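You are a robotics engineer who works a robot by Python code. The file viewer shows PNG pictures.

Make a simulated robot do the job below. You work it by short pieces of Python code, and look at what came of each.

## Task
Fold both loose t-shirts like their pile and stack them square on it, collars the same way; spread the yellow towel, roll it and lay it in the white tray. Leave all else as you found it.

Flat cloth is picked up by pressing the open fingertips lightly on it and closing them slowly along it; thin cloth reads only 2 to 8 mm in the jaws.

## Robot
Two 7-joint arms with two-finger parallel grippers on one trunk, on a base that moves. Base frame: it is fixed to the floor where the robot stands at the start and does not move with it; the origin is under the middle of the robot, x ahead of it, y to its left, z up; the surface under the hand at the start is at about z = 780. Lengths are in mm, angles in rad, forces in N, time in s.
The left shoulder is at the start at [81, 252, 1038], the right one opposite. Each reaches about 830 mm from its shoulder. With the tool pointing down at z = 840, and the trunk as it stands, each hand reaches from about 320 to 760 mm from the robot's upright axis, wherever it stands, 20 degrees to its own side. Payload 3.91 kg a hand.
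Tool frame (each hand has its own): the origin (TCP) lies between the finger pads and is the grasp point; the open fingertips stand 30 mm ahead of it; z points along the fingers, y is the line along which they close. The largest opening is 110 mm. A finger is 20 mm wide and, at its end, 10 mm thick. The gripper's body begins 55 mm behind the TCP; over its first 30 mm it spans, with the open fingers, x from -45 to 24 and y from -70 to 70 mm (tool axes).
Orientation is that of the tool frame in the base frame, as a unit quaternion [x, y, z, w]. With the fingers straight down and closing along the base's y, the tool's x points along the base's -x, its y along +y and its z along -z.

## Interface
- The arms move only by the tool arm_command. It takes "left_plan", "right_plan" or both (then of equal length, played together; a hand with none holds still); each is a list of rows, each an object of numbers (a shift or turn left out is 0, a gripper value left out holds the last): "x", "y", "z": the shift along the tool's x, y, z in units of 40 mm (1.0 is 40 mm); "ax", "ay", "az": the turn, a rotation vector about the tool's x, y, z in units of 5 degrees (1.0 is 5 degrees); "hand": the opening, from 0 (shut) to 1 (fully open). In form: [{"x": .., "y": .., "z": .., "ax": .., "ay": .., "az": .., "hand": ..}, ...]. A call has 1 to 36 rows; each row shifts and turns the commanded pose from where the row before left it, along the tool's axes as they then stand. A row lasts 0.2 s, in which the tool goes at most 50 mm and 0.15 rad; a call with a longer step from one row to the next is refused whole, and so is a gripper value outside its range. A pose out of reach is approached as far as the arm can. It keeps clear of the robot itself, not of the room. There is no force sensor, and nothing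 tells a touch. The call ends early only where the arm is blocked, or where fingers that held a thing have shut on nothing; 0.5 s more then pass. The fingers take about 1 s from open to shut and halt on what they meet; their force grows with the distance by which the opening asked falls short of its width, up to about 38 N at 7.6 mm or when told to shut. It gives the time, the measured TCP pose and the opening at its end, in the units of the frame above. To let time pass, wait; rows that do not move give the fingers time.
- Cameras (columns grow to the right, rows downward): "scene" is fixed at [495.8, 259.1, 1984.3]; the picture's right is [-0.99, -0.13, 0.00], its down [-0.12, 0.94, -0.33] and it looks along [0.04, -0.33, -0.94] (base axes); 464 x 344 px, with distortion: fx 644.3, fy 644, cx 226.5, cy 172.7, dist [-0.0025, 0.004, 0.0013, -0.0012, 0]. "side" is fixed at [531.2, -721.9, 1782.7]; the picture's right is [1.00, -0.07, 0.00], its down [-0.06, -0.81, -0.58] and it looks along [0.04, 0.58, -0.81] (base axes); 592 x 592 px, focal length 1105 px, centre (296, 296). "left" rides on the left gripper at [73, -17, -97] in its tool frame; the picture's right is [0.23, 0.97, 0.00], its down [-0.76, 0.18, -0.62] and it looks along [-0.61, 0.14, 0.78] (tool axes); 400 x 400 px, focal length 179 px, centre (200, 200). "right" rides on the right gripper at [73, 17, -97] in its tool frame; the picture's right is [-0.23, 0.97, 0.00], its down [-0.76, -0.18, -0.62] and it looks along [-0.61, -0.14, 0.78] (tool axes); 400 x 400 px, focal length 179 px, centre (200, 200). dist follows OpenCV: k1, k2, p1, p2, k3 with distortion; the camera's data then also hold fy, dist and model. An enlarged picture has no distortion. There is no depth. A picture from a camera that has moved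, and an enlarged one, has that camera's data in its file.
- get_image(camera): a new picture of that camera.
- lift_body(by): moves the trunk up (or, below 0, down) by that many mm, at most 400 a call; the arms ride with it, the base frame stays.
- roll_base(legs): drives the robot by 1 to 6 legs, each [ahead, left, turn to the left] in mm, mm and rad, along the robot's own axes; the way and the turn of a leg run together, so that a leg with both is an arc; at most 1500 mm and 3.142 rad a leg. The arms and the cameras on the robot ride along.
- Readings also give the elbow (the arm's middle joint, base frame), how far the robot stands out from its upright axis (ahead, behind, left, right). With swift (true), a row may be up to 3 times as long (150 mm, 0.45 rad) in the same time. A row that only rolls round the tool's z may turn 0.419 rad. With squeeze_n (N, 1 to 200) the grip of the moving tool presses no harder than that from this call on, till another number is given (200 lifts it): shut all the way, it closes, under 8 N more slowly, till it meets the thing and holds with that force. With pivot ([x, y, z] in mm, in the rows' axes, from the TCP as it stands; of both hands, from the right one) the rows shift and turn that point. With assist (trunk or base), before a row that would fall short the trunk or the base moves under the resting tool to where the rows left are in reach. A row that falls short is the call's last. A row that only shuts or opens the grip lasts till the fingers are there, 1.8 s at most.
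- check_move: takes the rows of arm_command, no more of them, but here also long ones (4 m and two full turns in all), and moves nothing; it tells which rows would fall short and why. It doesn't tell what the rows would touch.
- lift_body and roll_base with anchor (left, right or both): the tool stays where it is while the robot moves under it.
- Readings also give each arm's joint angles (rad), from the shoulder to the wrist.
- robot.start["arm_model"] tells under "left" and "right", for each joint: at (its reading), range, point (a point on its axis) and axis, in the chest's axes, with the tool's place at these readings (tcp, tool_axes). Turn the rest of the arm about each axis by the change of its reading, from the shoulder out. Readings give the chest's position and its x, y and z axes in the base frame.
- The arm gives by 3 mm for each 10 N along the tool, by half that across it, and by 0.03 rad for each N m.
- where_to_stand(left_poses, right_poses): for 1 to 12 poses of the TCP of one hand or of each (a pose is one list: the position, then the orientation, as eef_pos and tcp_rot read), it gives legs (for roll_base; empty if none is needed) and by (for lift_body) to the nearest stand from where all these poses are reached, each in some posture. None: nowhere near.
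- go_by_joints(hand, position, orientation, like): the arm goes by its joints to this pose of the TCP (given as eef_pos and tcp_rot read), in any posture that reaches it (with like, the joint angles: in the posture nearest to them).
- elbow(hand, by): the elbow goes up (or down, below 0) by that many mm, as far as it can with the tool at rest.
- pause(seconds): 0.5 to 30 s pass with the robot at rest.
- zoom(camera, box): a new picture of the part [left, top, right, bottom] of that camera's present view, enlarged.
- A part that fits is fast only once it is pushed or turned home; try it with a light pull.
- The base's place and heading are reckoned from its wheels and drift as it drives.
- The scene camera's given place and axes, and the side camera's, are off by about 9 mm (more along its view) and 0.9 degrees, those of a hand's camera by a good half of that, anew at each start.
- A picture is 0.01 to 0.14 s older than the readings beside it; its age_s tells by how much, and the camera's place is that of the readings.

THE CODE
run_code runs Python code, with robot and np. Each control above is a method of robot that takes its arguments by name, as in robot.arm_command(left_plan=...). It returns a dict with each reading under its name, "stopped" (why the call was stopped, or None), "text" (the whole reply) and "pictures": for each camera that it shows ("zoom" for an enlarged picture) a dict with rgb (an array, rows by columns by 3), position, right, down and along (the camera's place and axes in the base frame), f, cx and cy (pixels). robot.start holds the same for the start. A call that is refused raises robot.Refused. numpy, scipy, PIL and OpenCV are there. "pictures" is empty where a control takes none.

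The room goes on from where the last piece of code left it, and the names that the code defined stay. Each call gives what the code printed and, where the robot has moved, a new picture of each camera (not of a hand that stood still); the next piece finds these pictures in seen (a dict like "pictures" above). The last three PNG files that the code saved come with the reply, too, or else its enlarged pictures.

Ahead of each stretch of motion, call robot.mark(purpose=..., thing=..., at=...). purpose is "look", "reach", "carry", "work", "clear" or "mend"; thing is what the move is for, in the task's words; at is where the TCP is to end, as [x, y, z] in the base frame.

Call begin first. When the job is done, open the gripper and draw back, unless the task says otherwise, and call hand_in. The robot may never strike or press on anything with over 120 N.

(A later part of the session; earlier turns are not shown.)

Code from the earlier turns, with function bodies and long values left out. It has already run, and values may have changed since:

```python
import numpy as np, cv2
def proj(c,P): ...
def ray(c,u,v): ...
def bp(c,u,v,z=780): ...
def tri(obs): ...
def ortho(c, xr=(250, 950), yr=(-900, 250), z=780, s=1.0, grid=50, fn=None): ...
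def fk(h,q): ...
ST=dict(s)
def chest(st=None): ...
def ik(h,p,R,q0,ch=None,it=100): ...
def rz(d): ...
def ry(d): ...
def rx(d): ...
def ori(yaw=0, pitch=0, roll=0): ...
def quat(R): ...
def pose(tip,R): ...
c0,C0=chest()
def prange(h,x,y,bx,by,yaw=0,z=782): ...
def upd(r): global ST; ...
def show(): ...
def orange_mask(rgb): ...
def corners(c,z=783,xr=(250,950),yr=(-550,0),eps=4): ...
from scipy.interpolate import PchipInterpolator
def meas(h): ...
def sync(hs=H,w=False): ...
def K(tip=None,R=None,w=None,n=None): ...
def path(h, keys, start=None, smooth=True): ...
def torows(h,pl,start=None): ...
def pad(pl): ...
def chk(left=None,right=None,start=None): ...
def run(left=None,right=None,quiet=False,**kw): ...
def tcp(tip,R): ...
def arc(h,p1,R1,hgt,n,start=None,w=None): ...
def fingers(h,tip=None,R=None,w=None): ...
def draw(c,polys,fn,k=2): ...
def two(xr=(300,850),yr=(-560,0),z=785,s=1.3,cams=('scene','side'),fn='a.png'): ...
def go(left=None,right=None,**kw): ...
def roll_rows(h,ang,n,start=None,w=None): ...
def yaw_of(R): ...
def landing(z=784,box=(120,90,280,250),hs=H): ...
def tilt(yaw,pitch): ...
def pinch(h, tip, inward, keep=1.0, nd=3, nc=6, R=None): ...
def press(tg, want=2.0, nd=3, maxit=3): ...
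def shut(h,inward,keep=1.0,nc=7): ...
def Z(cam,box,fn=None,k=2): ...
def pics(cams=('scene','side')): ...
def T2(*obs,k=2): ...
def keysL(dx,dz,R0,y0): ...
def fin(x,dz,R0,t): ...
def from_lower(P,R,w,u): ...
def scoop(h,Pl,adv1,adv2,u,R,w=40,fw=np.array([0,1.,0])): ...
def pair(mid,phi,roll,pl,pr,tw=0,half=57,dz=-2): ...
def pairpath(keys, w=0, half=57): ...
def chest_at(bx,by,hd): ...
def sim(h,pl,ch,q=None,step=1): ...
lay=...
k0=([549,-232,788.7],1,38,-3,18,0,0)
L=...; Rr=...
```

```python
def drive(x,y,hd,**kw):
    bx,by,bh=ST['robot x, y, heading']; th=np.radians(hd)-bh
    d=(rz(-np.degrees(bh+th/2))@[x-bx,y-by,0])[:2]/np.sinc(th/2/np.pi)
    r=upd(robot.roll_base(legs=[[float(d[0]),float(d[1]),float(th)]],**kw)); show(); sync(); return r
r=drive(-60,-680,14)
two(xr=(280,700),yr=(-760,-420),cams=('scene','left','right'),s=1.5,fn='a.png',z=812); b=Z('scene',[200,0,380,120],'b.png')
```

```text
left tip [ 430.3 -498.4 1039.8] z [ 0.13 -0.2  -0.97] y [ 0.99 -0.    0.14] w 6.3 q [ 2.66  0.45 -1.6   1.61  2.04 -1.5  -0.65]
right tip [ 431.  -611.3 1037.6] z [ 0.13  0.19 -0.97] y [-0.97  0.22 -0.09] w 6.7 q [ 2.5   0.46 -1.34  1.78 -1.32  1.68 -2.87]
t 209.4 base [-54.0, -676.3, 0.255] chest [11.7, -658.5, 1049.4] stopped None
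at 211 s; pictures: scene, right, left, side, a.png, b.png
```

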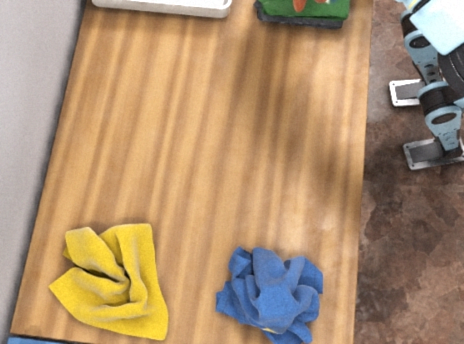

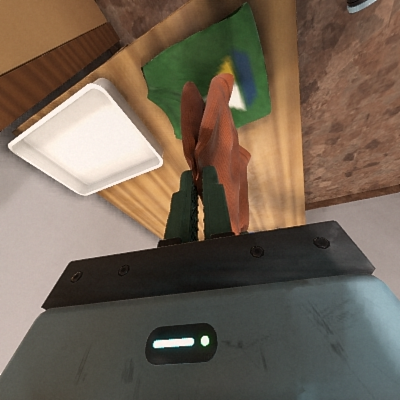

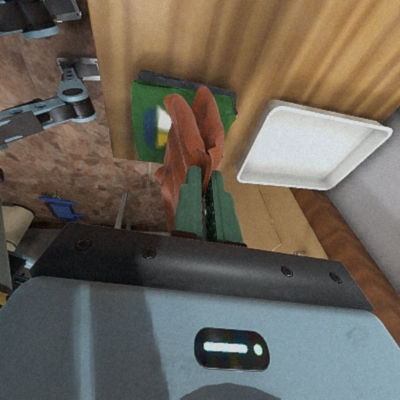

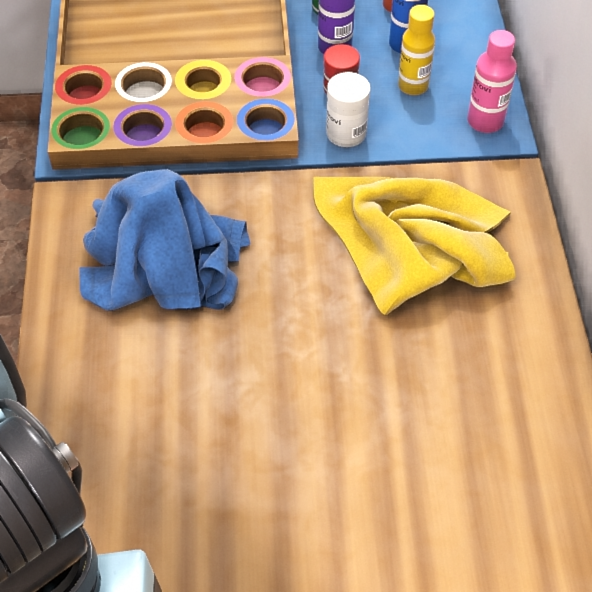

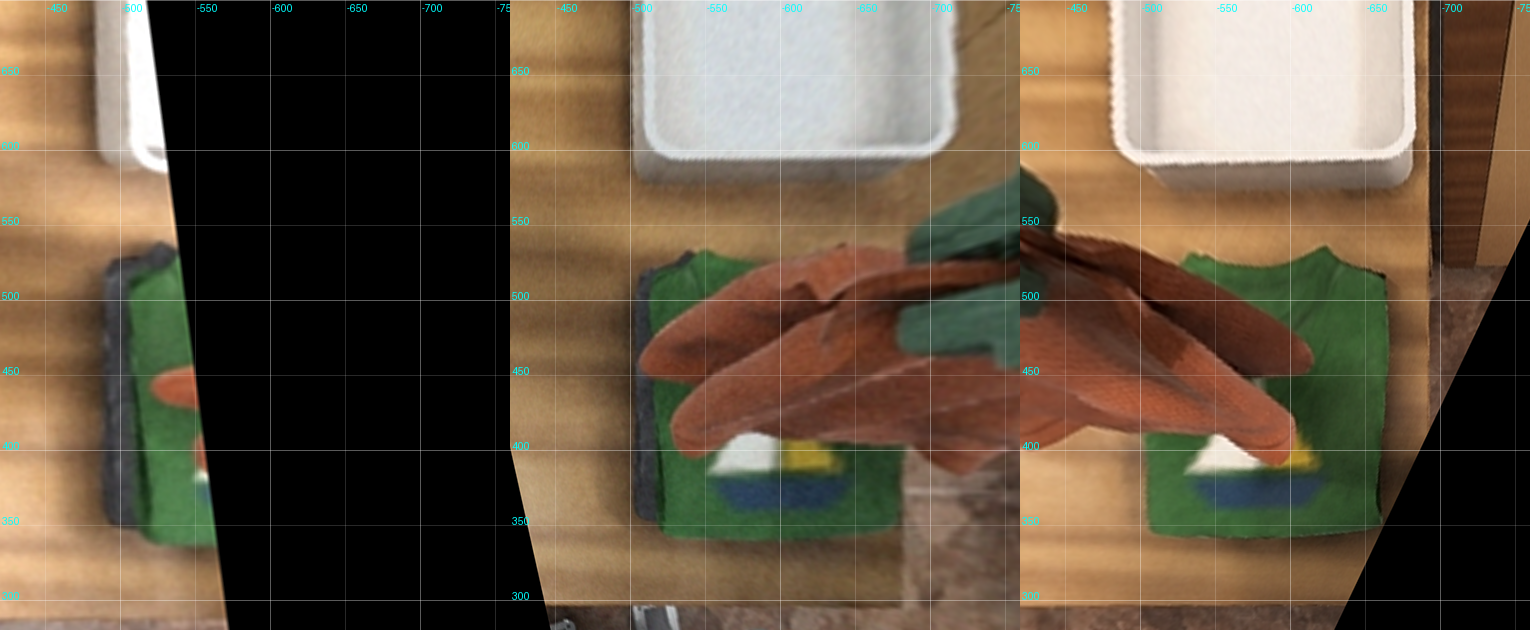

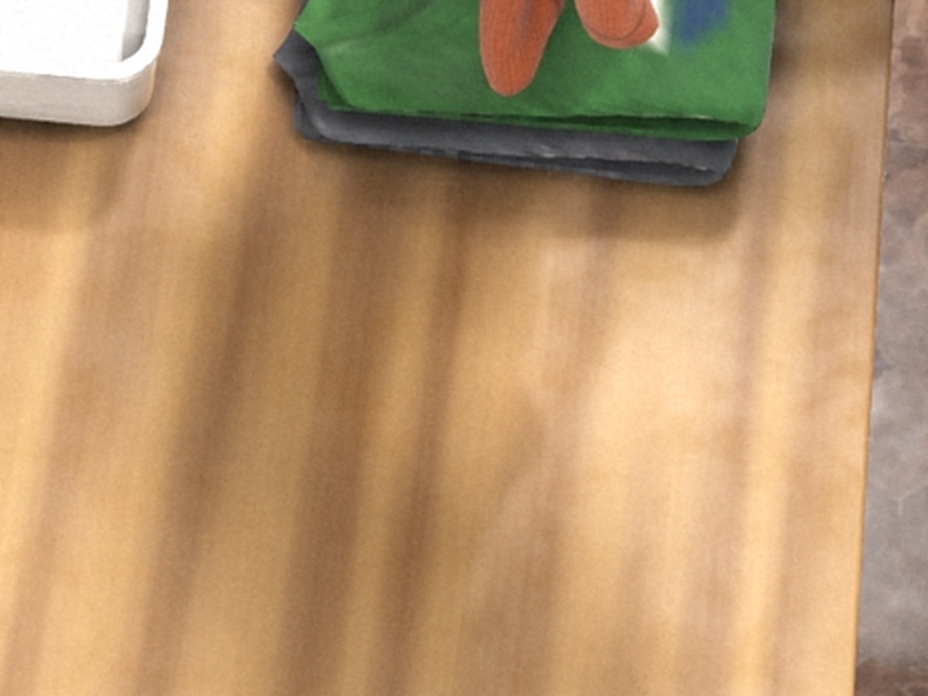

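```python
pl,_=meas('left');pr,_=meas('right'); mid=(pl+pr)/2+[0,0,1]
yc=-587
k0=(mid,90.6,-8,-11,11,13,0)
keys=[k0,([520,-580,1030],90,-15,-11,11,22,5),([556,yc,1005],90,-20,-11,11,24,4),([538,yc,980],90,-22,-11,11,22,2),([474,yc,930],90,-26,-11,11,13,4),([428,yc,885],90,-30,-11,11,6,3),([386,yc,852],90,-34,-11,11,0,3),([362,yc,836],90,-36,-11,11,0,3)]
L,Rr=pairpath(keys)
robot.mark(purpose='carry',thing='orange t-shirt',at=tcp(*L[-1][:2]))
r=go(L,Rr)
a=Z('left',(0,0,400,400),'a.png'); b=Z('right',(0,0,400,400),'b.png'); c=Z('scene',[230,0,380,100],'c.png')
```

```text
left tip [ 362.5 -531.1  836.5] err [ 0.5 -1.1  0.5] rot err 0.3 w 5.9 q [ 2.42  0.54 -1.93  2.42  0.87 -1.14  0.22]
right tip [ 362.4 -644.8  833.8] err [ 0.4 -0.8 -0.2] rot err 0.1 w 6.7 q [ 2.25  0.42 -1.77  2.5  -2.24  1.7  -2.43]
t 216.2 chest [11.5, -659.3, 1050.1]
at 217 s; pictures: scene, right, left, side, a.png, b.png, c.png
```

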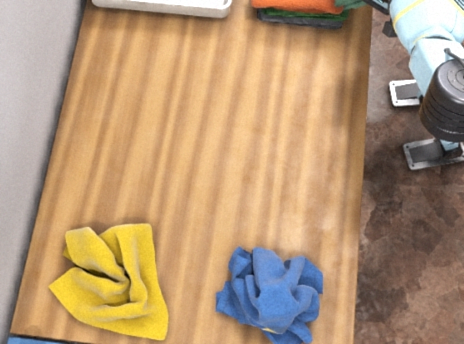

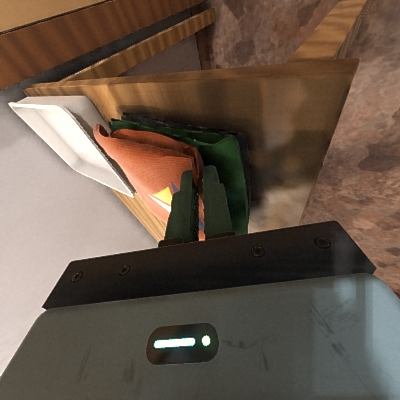

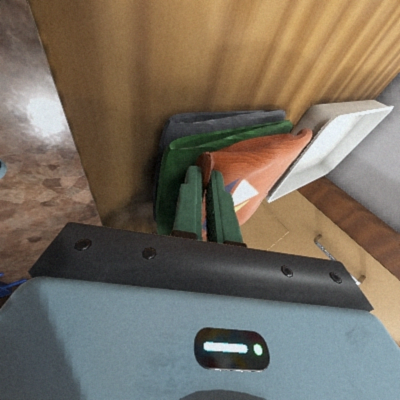

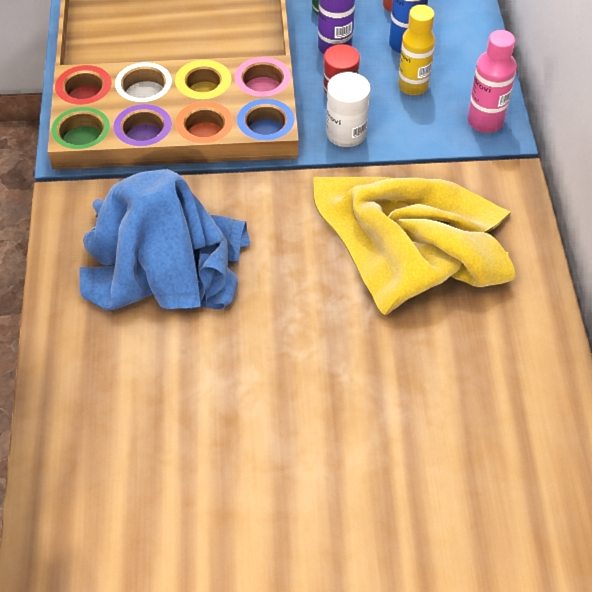

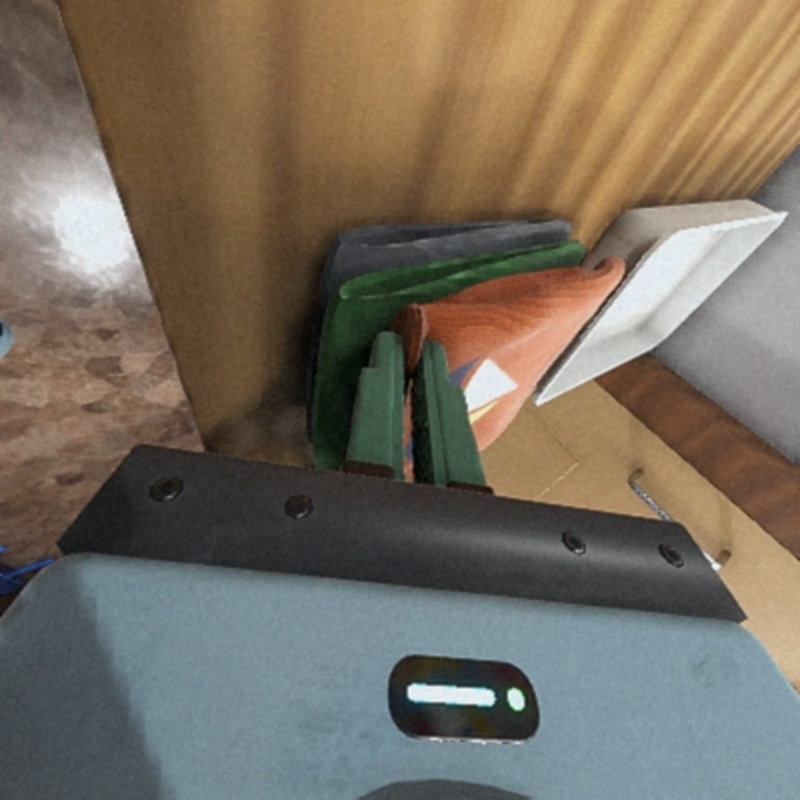

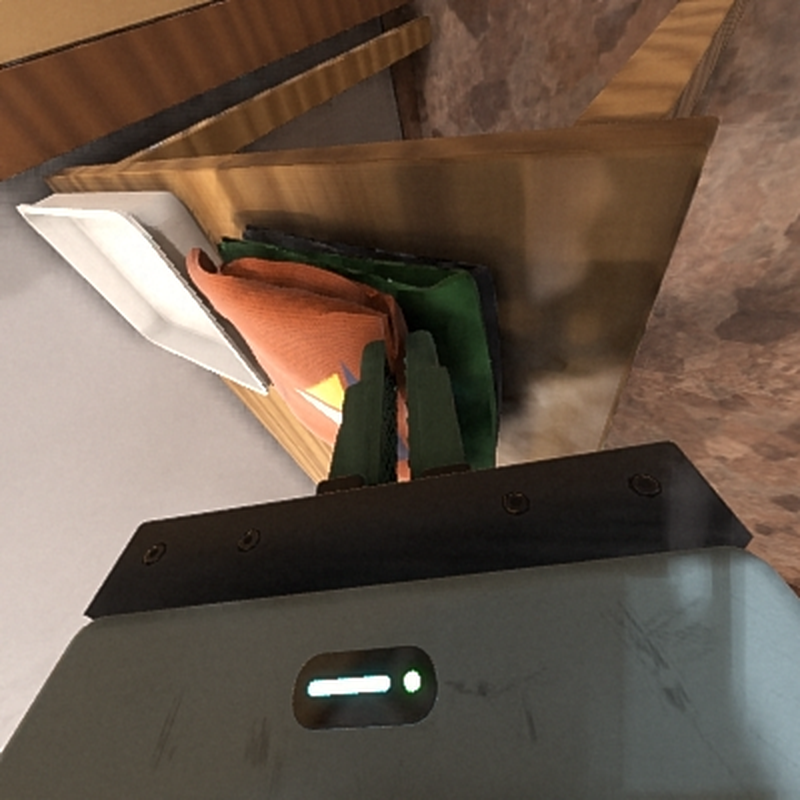

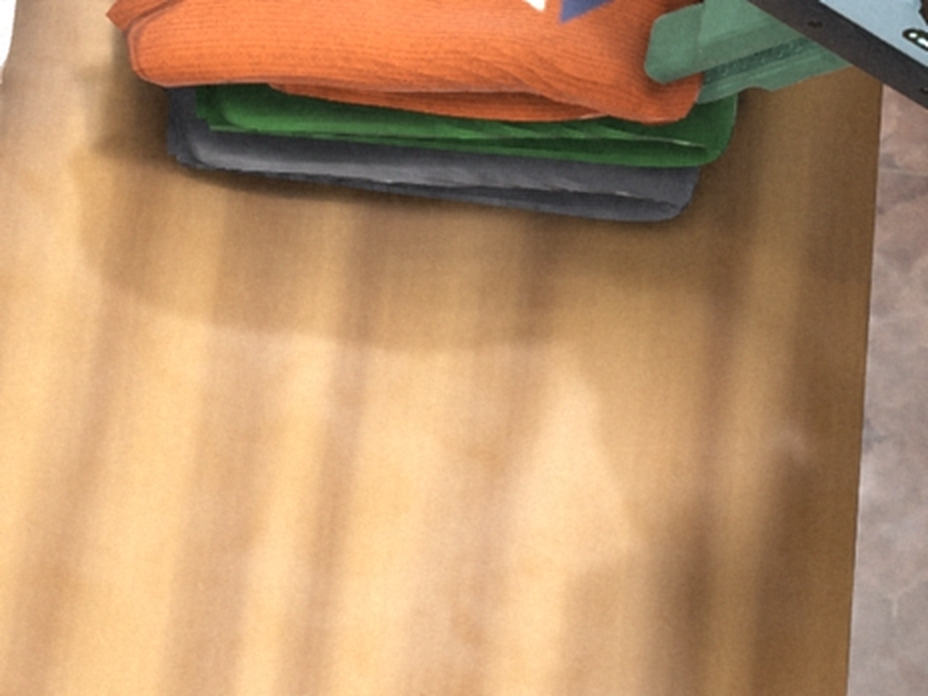

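```python
L,Rr=pairpath([keys[-1][:6]+(0,),([350,yc,831],90,-30,-11,11,0,3)])
def rel(h,pl,w,n): return [(pl[-1][0],pl[-1][1],w*(i+1)/n) for i in range(n)]
L+=rel('left',L,20,3);Rr+=rel('right',Rr,20,3)
L2,R2=pairpath([([350,yc,831],90,-30,-11,11,0,0),([335,yc,862],90,-22,-11,11,0,3),([380,yc,960],80,-8,-11,11,8,5)],w=20)
robot.mark(purpose='clear',thing='orange t-shirt',at=tcp(*L2[-1][:2]))
r=go(L+L2,Rr+R2)
two(xr=(280,700),yr=(-760,-420),cams=('scene','left','right'),s=1.5,fn='a.png',z=830); b=Z('left',(0,0,400,400),'b.png'); c=Z('right',(0,0,400,400),'c.png')
```

```text
left tip [ 390.7 -530.9  959.3] err [ 0.8 -0.  -0.7] rot err 0.1 w 20.4 q [ 2.58  0.47 -1.67  1.86  1.96 -1.32 -0.64]
right tip [ 370.1 -644.   957.5] err [ 0.  -0.9 -0.5] rot err 0.2 w 19.6 q [ 2.39  0.56 -1.36  2.17 -1.44  1.62 -2.52]
t 230.5 chest [11.4, -659.3, 1050.6]
at 231 s; pictures: scene, right, left, side, a.png, b.png, c.png
```

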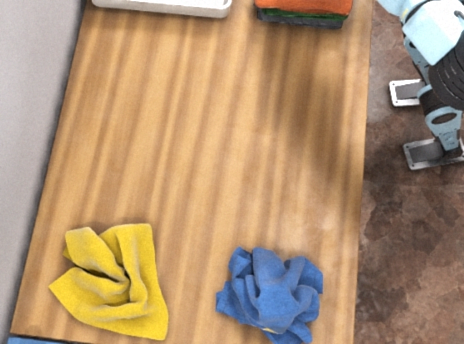

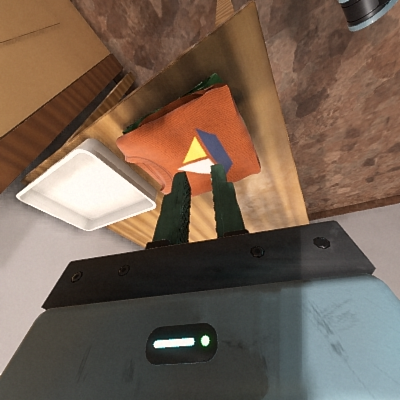

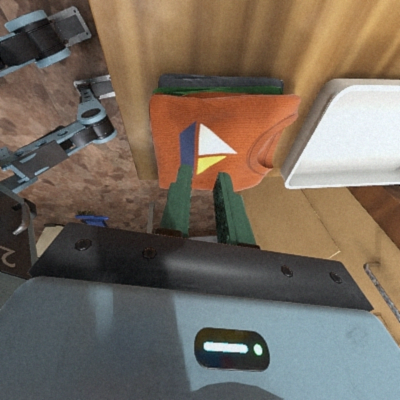

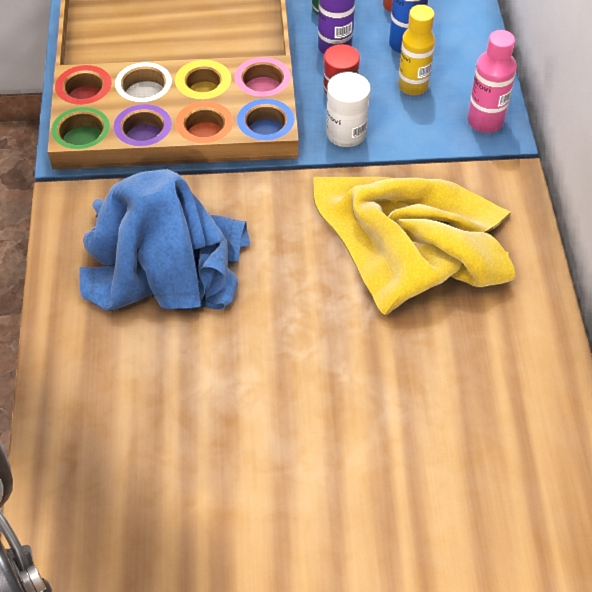

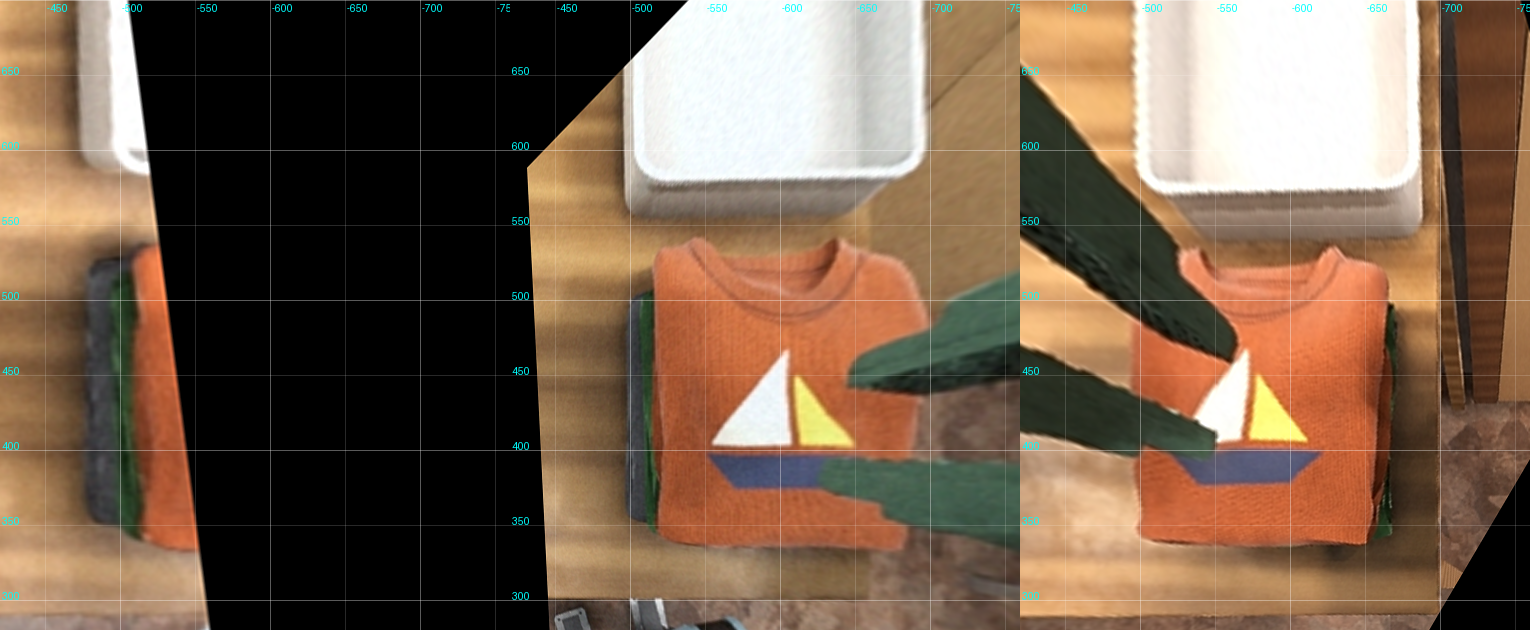

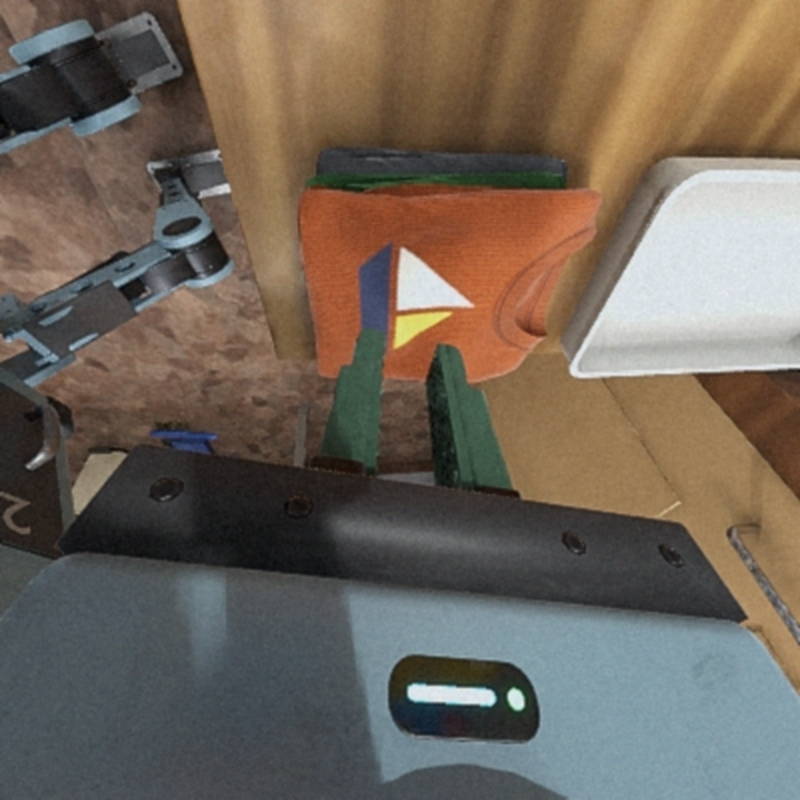

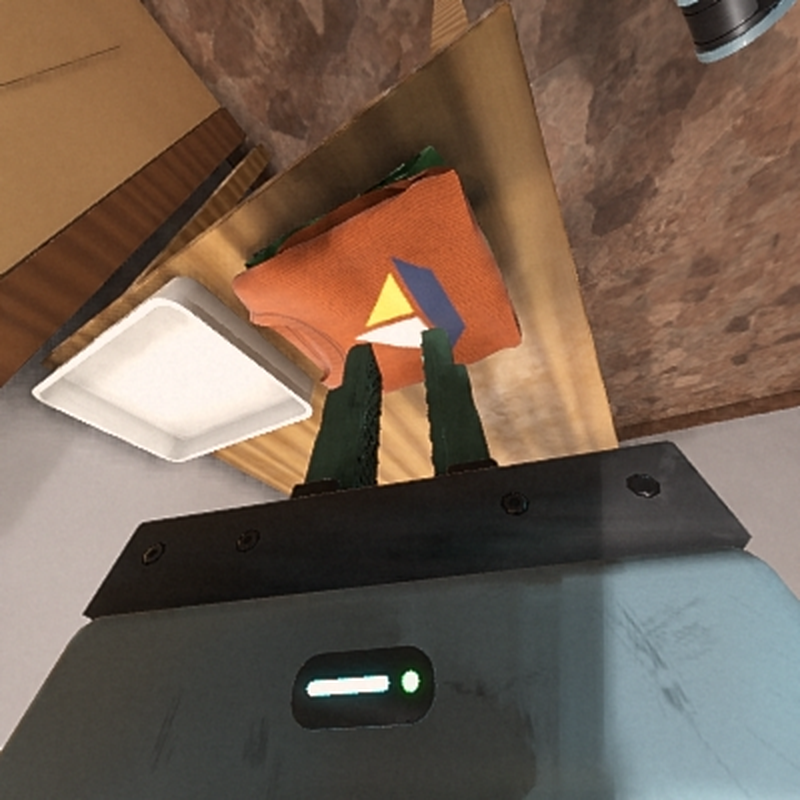

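```python
print('apex',T2((b,(473,306)),(c,(356,341))),'ysail',T2((b,(394,348)),(c,(390,271))),'ytop',T2((b,(452,313)),(c,(365,326))))
print('fold L',T2((b,(302,195)),(c,(522,343))),'collar R',T2((b,(548,340)),(c,(250,322))))
a=Z('side',[65,150,255,330],'a.png'); b=Z('scene',[205,238,335,344],'b.png',3)
```

```text
apex (array([ 455., -585.,  854.]), np.float64(2.0)) ysail (array([ 398., -625.,  854.]), np.float64(2.2)) ytop (array([ 441., -593.,  852.]), np.float64(2.0))
fold L (array([ 342., -515.,  845.]), np.float64(2.3)) collar R (array([ 535., -632.,  838.]), np.float64(3.9))
at 231 s; pictures: a.png, b.png
```

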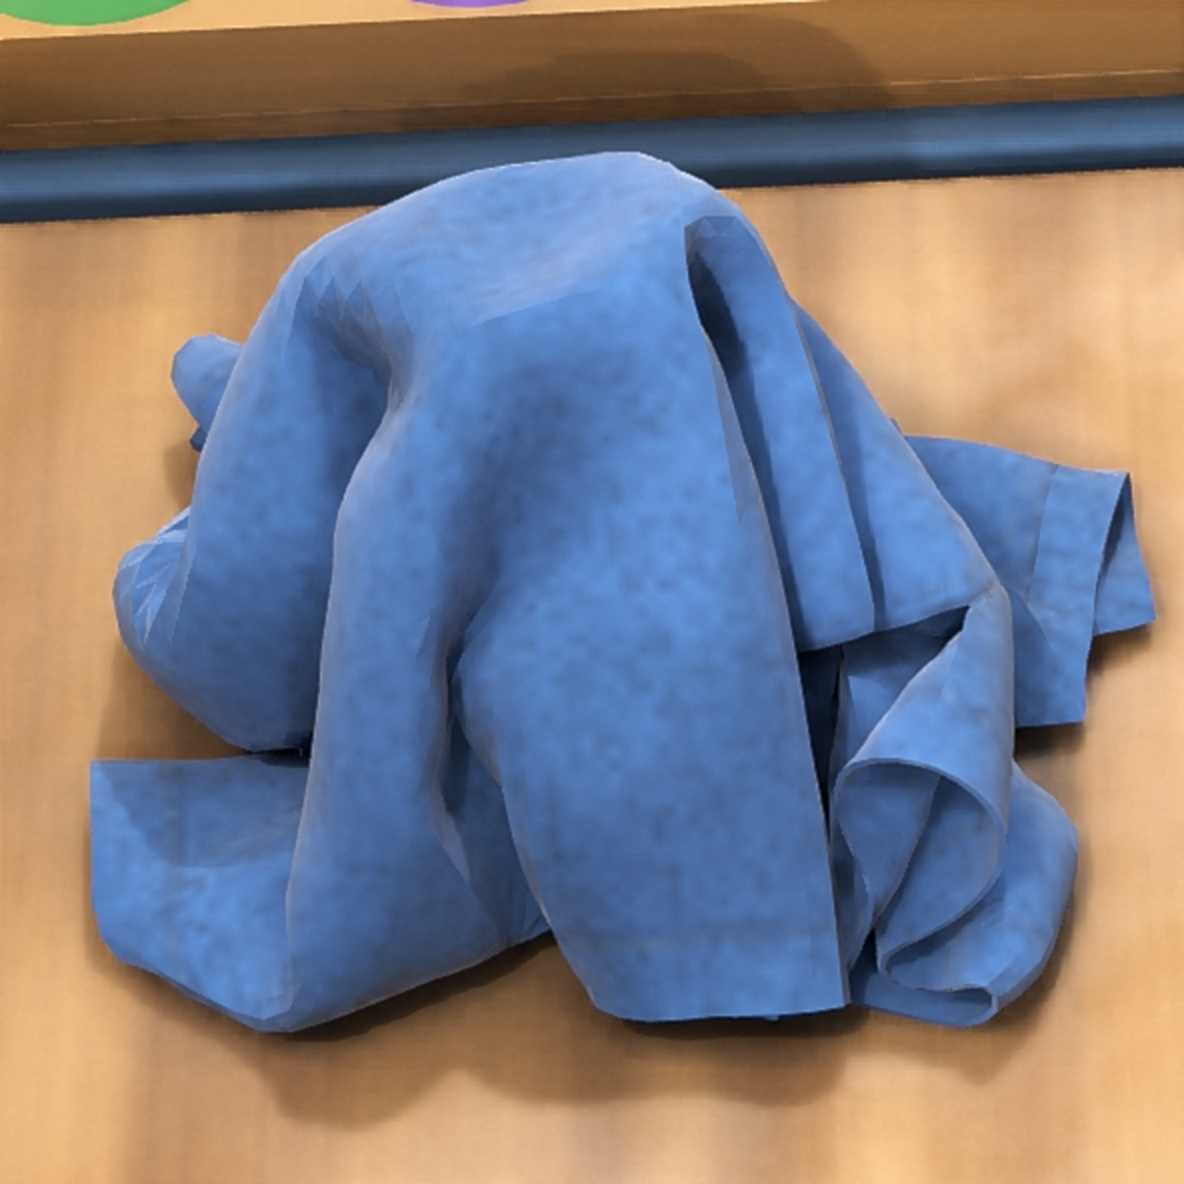

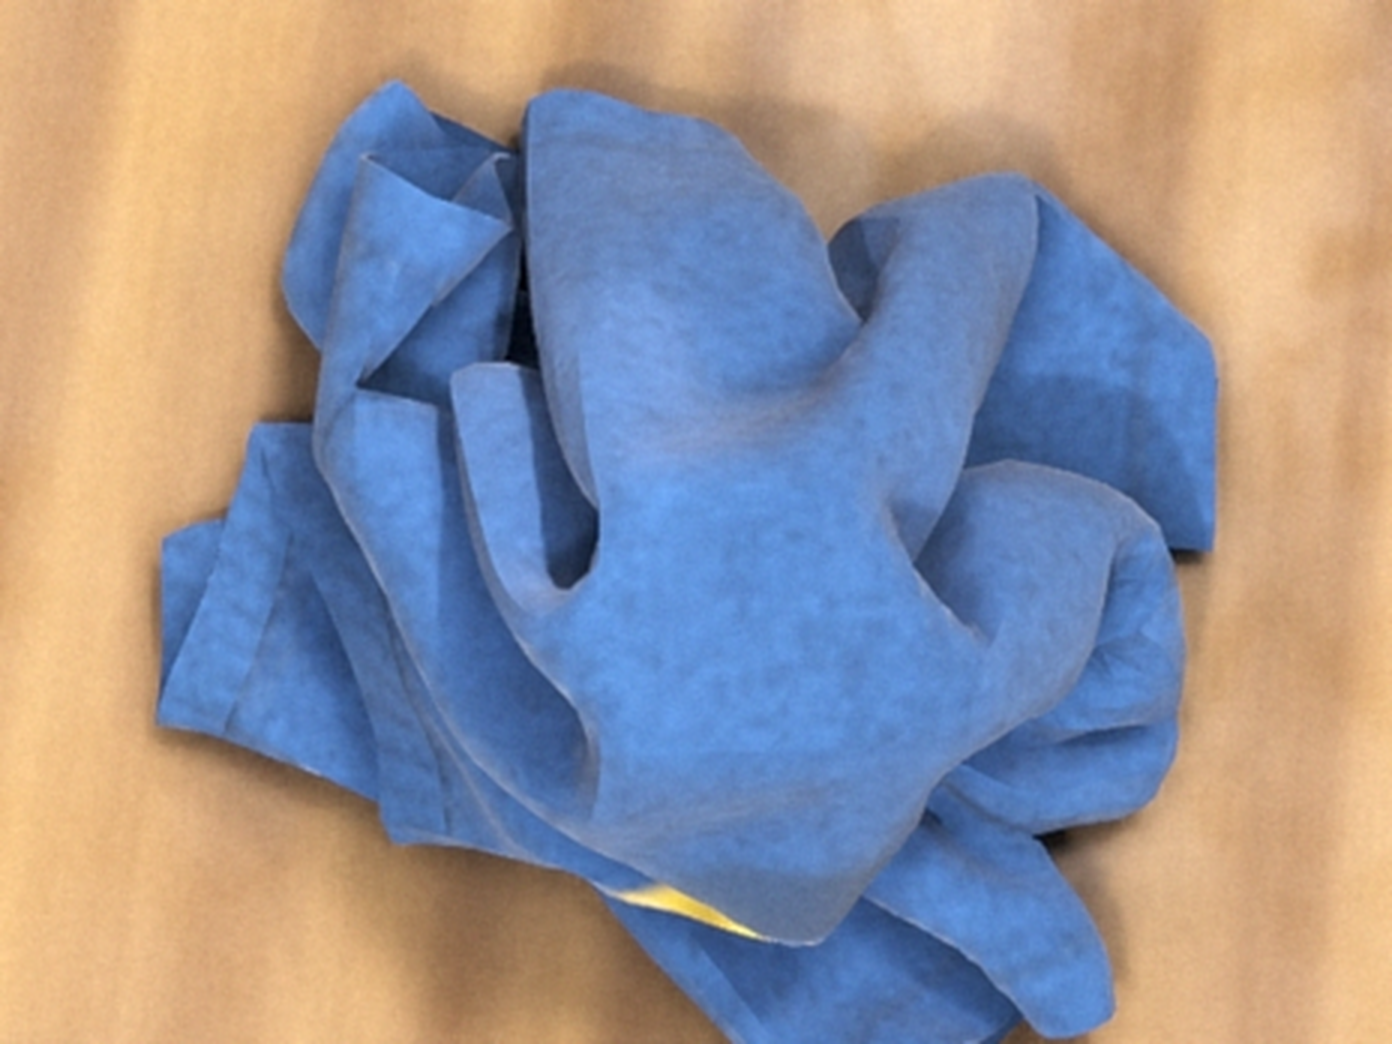

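```python
robot.mark(purpose='reach',thing='blue t-shirt',at=[515,100,830])
r=drive(0,20,0)
a=Z('left',(0,0,400,400),'a.png'); b=Z('right',(0,0,400,400),'b.png')
```

```text
left tip [476.2  27.9 959.5] z [ 0.05 -0.23 -0.97] y [ 0.9  -0.41  0.14] w 20.4 q [ 2.58  0.47 -1.67  1.86  1.96 -1.32 -0.64]
right tip [427.7 -75.8 957.7] z [ 0.21  0.12 -0.97] y [-0.83  0.54 -0.11] w 19.6 q [ 2.39  0.56 -1.36  2.17 -1.44  1.62 -2.52]
t 236.9 base [14.7, 7.1, -0.008] chest [76.8, 1.3, 1050.6] stopped None
at 237 s; pictures: scene, right, left, side, a.png, b.png
```

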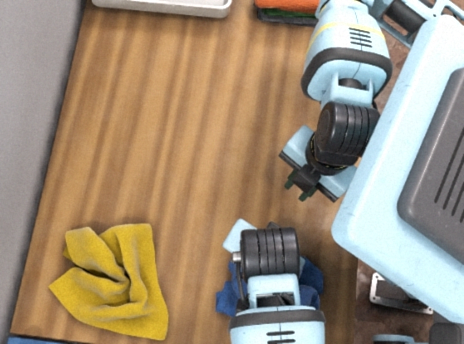

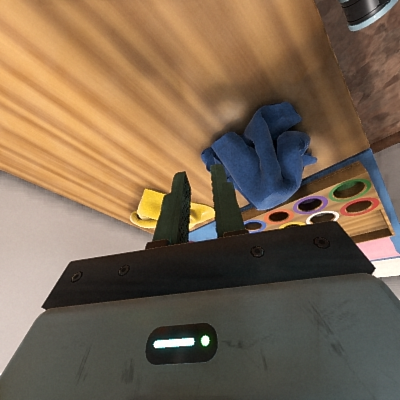

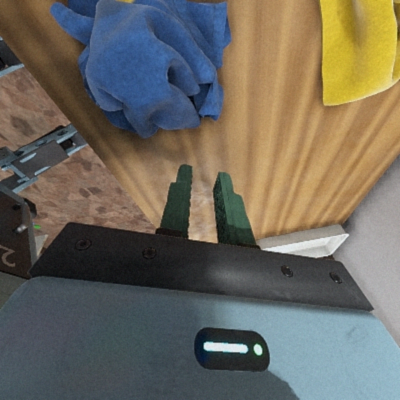

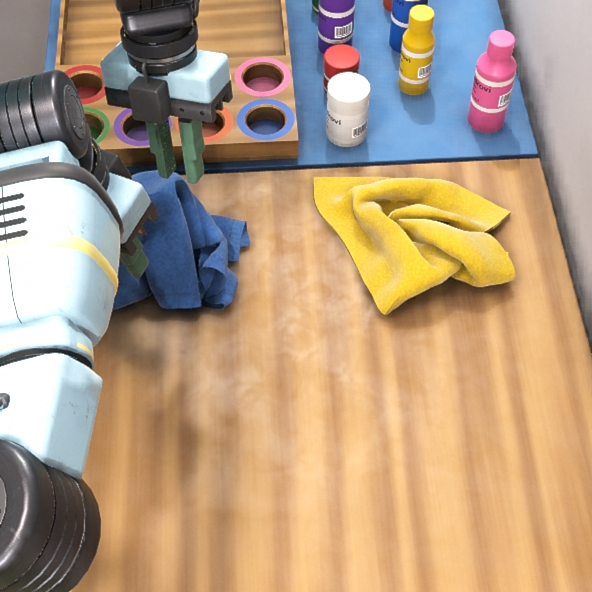

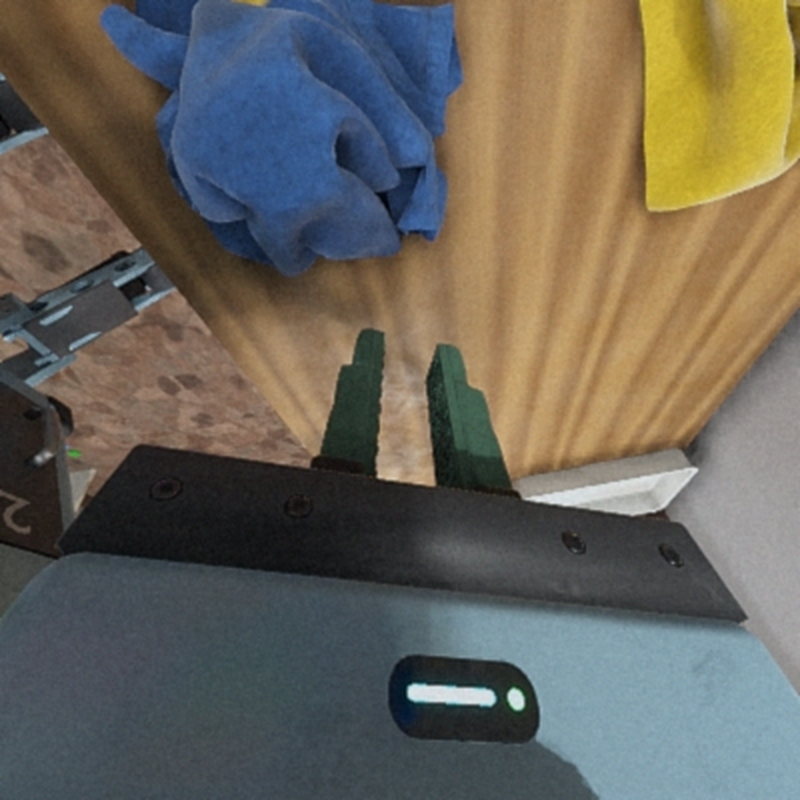

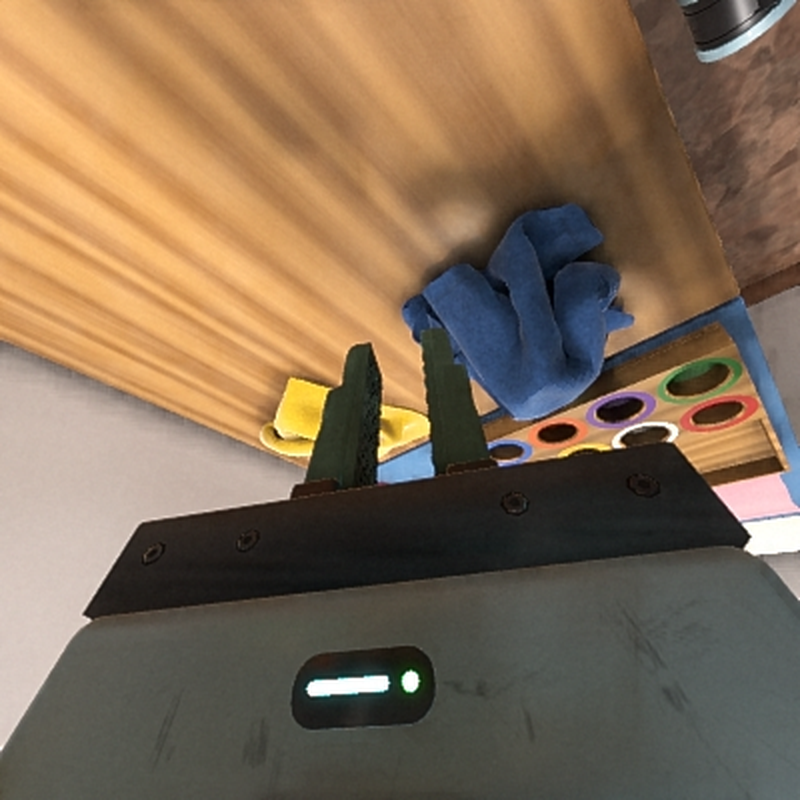

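```python
L=path('left',[K([440,150,975],ori(-100,0),40,n=6),K([420,290,975],rx(-8)@ori(-90,0),n=6)])
Rr=path('right',[K([490,-40,950],tilt(35,0),40,n=5),K([530,70,925],tilt(10,-14),n=5),K([520,100,850],tilt(0,-18),n=4)])
r=go(L,Rr)
a=Z('left',(100,100,300,300),'a.png'); b=Z('right',(80,20,320,260),'b.png')
```

```text
left tip [419.4 289.5 975.7] err [-0.6 -0.5  0.7] rot err 0.2 w 40.3 q [ 2.66  1.19 -1.64  2.12  2.02 -1.69 -0.58]
right tip [520.3 100.7 850.4] err [0.3 0.7 0.4] rot err 0.4 w 40.3 q [ 2.2  -0.22 -1.56  0.85 -1.27  1.74 -2.06]
t 240.9 chest [76.9, 1.7, 1050.1]
at 241 s; pictures: scene, right, left, side, a.png, b.png
```

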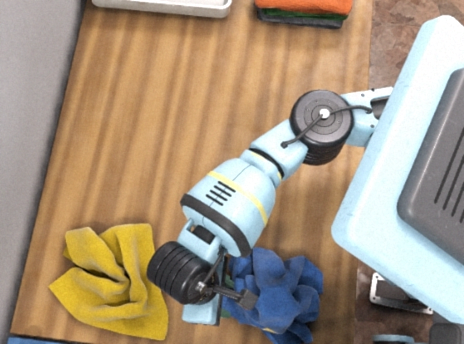

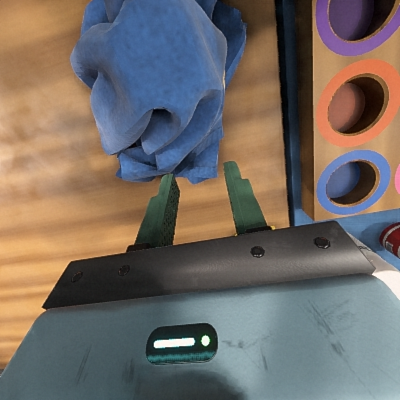

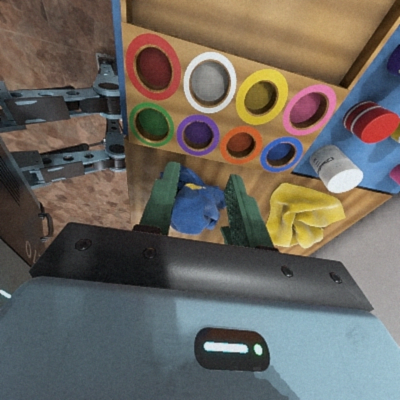

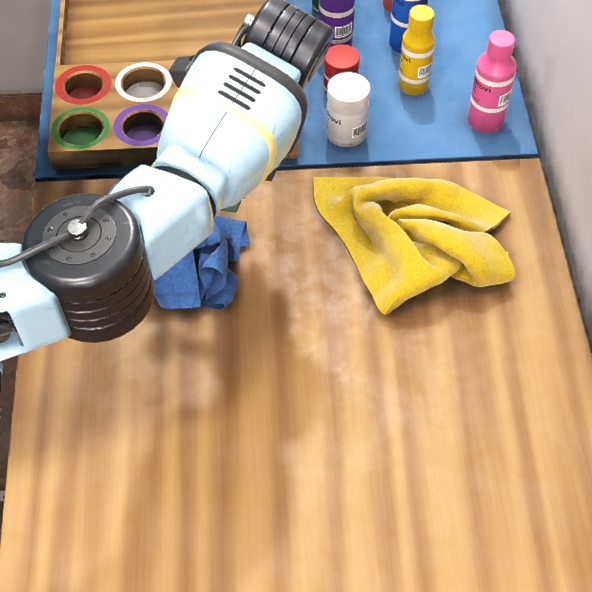

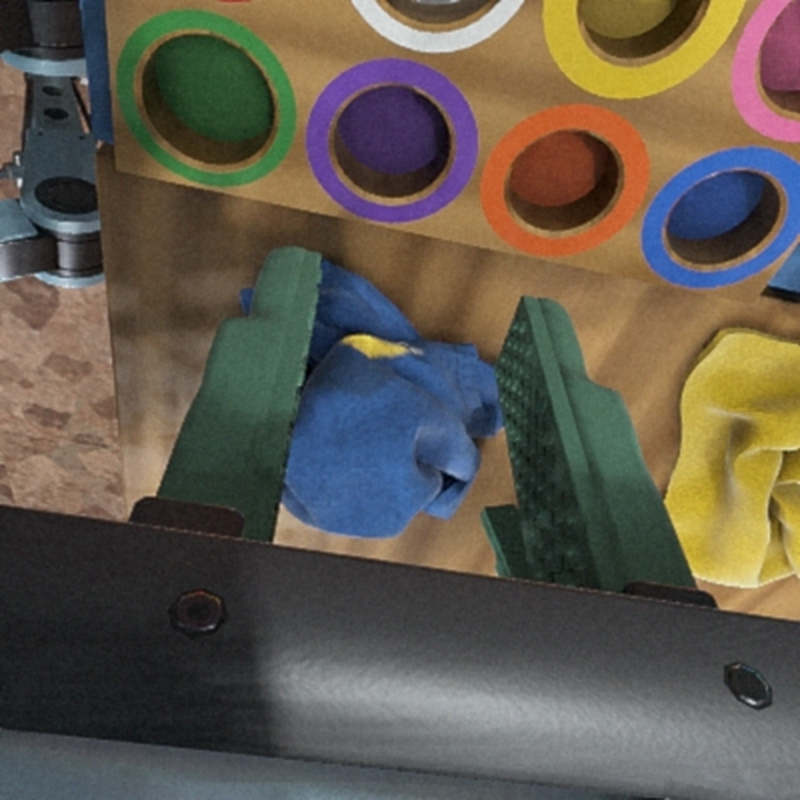

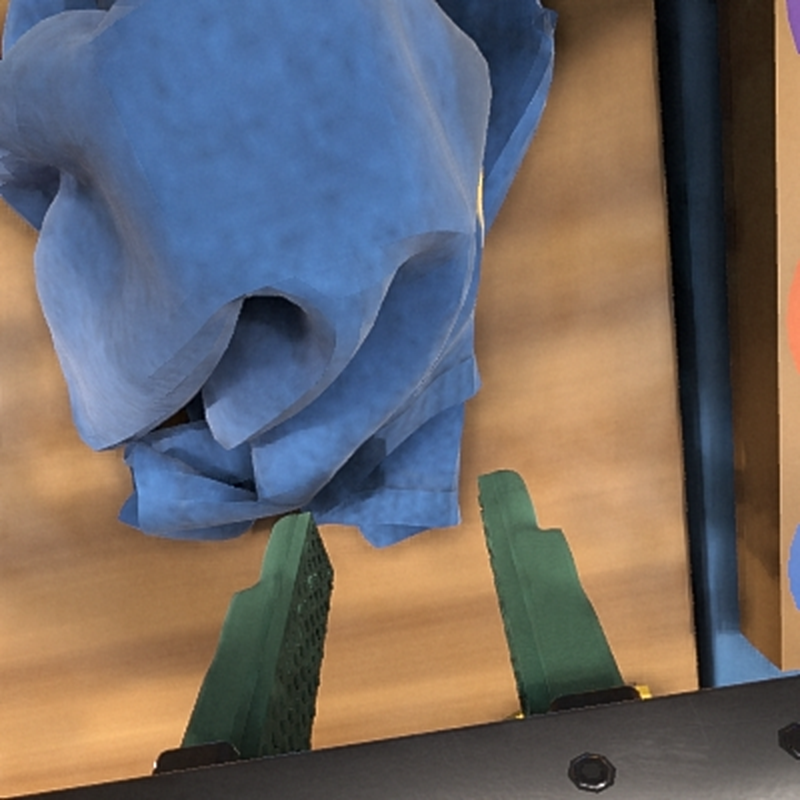

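```python
for nm,uv in dict(A=(460,525),hem=(459,491),edge=(462,410),low=(380,547),top=(310,524)).items():
    print(nm,[np.round(bp(b,uv[0]/2,uv[1]/2,z)) for z in(780,790)])
c=Z('side',[205,200,275,270],'c.png')
```

```text
A [array([542., 114., 780.]), array([540., 114., 790.])]
hem [array([530., 116., 780.]), array([528., 116., 790.])]
edge [array([503., 122., 780.]), array([502., 121., 790.])]
low [array([544.,  83., 780.]), array([542.,  85., 790.])]
top [array([531.,  59., 780.]), array([529.,  62., 790.])]
at 241 s; pictures: c.png
```

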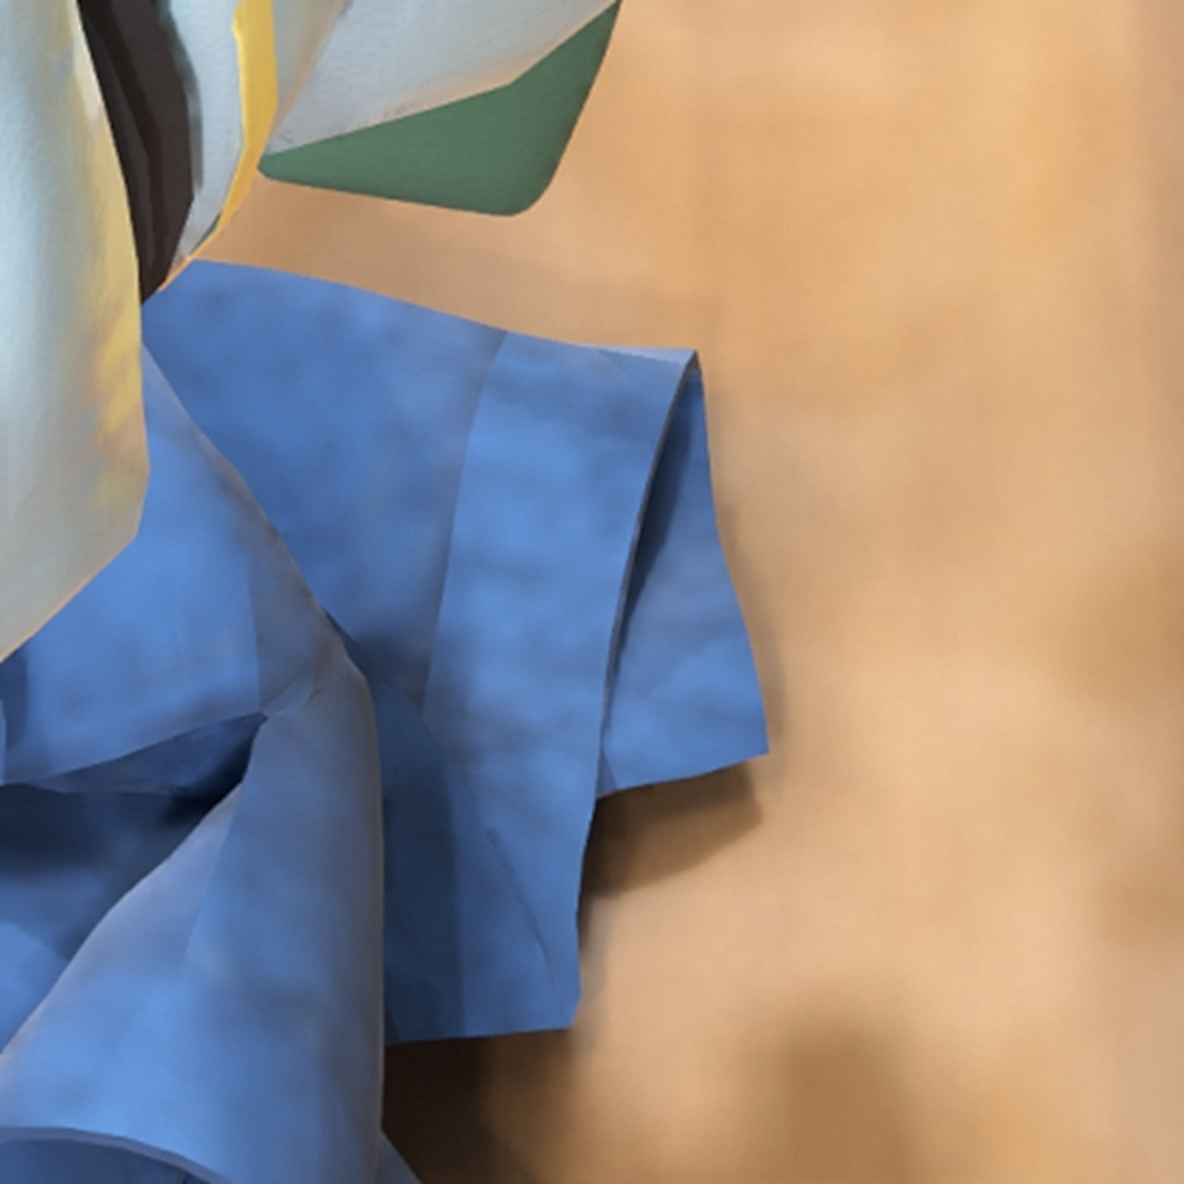

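```python
R0=tilt(-8,-15)
r=go(None,path('right',[K([525,100,805],R0,36,n=3)]),quiet=True)
press({'right':[525,100,778.5]},nd=2)
r=go(None,shut('right',[0,-1],0.0)); b=Z('right',(80,20,320,260),'b.png')
```

```text
held back {'right': np.float64(0.6)} {'right': np.float64(779.1)}
held back {'right': np.float64(2.8)} {'right': np.float64(778.8)}
right tip [525.1 100.4 779.4] err [0.1 0.4 3.4] rot err 0.2 w 5.5 q [ 2.11 -0.21 -1.67  0.87 -1.32  1.6  -1.93]
t 251.3 chest [76.1, 1.8, 1051.5]
at 251 s; pictures: scene, right, side, b.png
```

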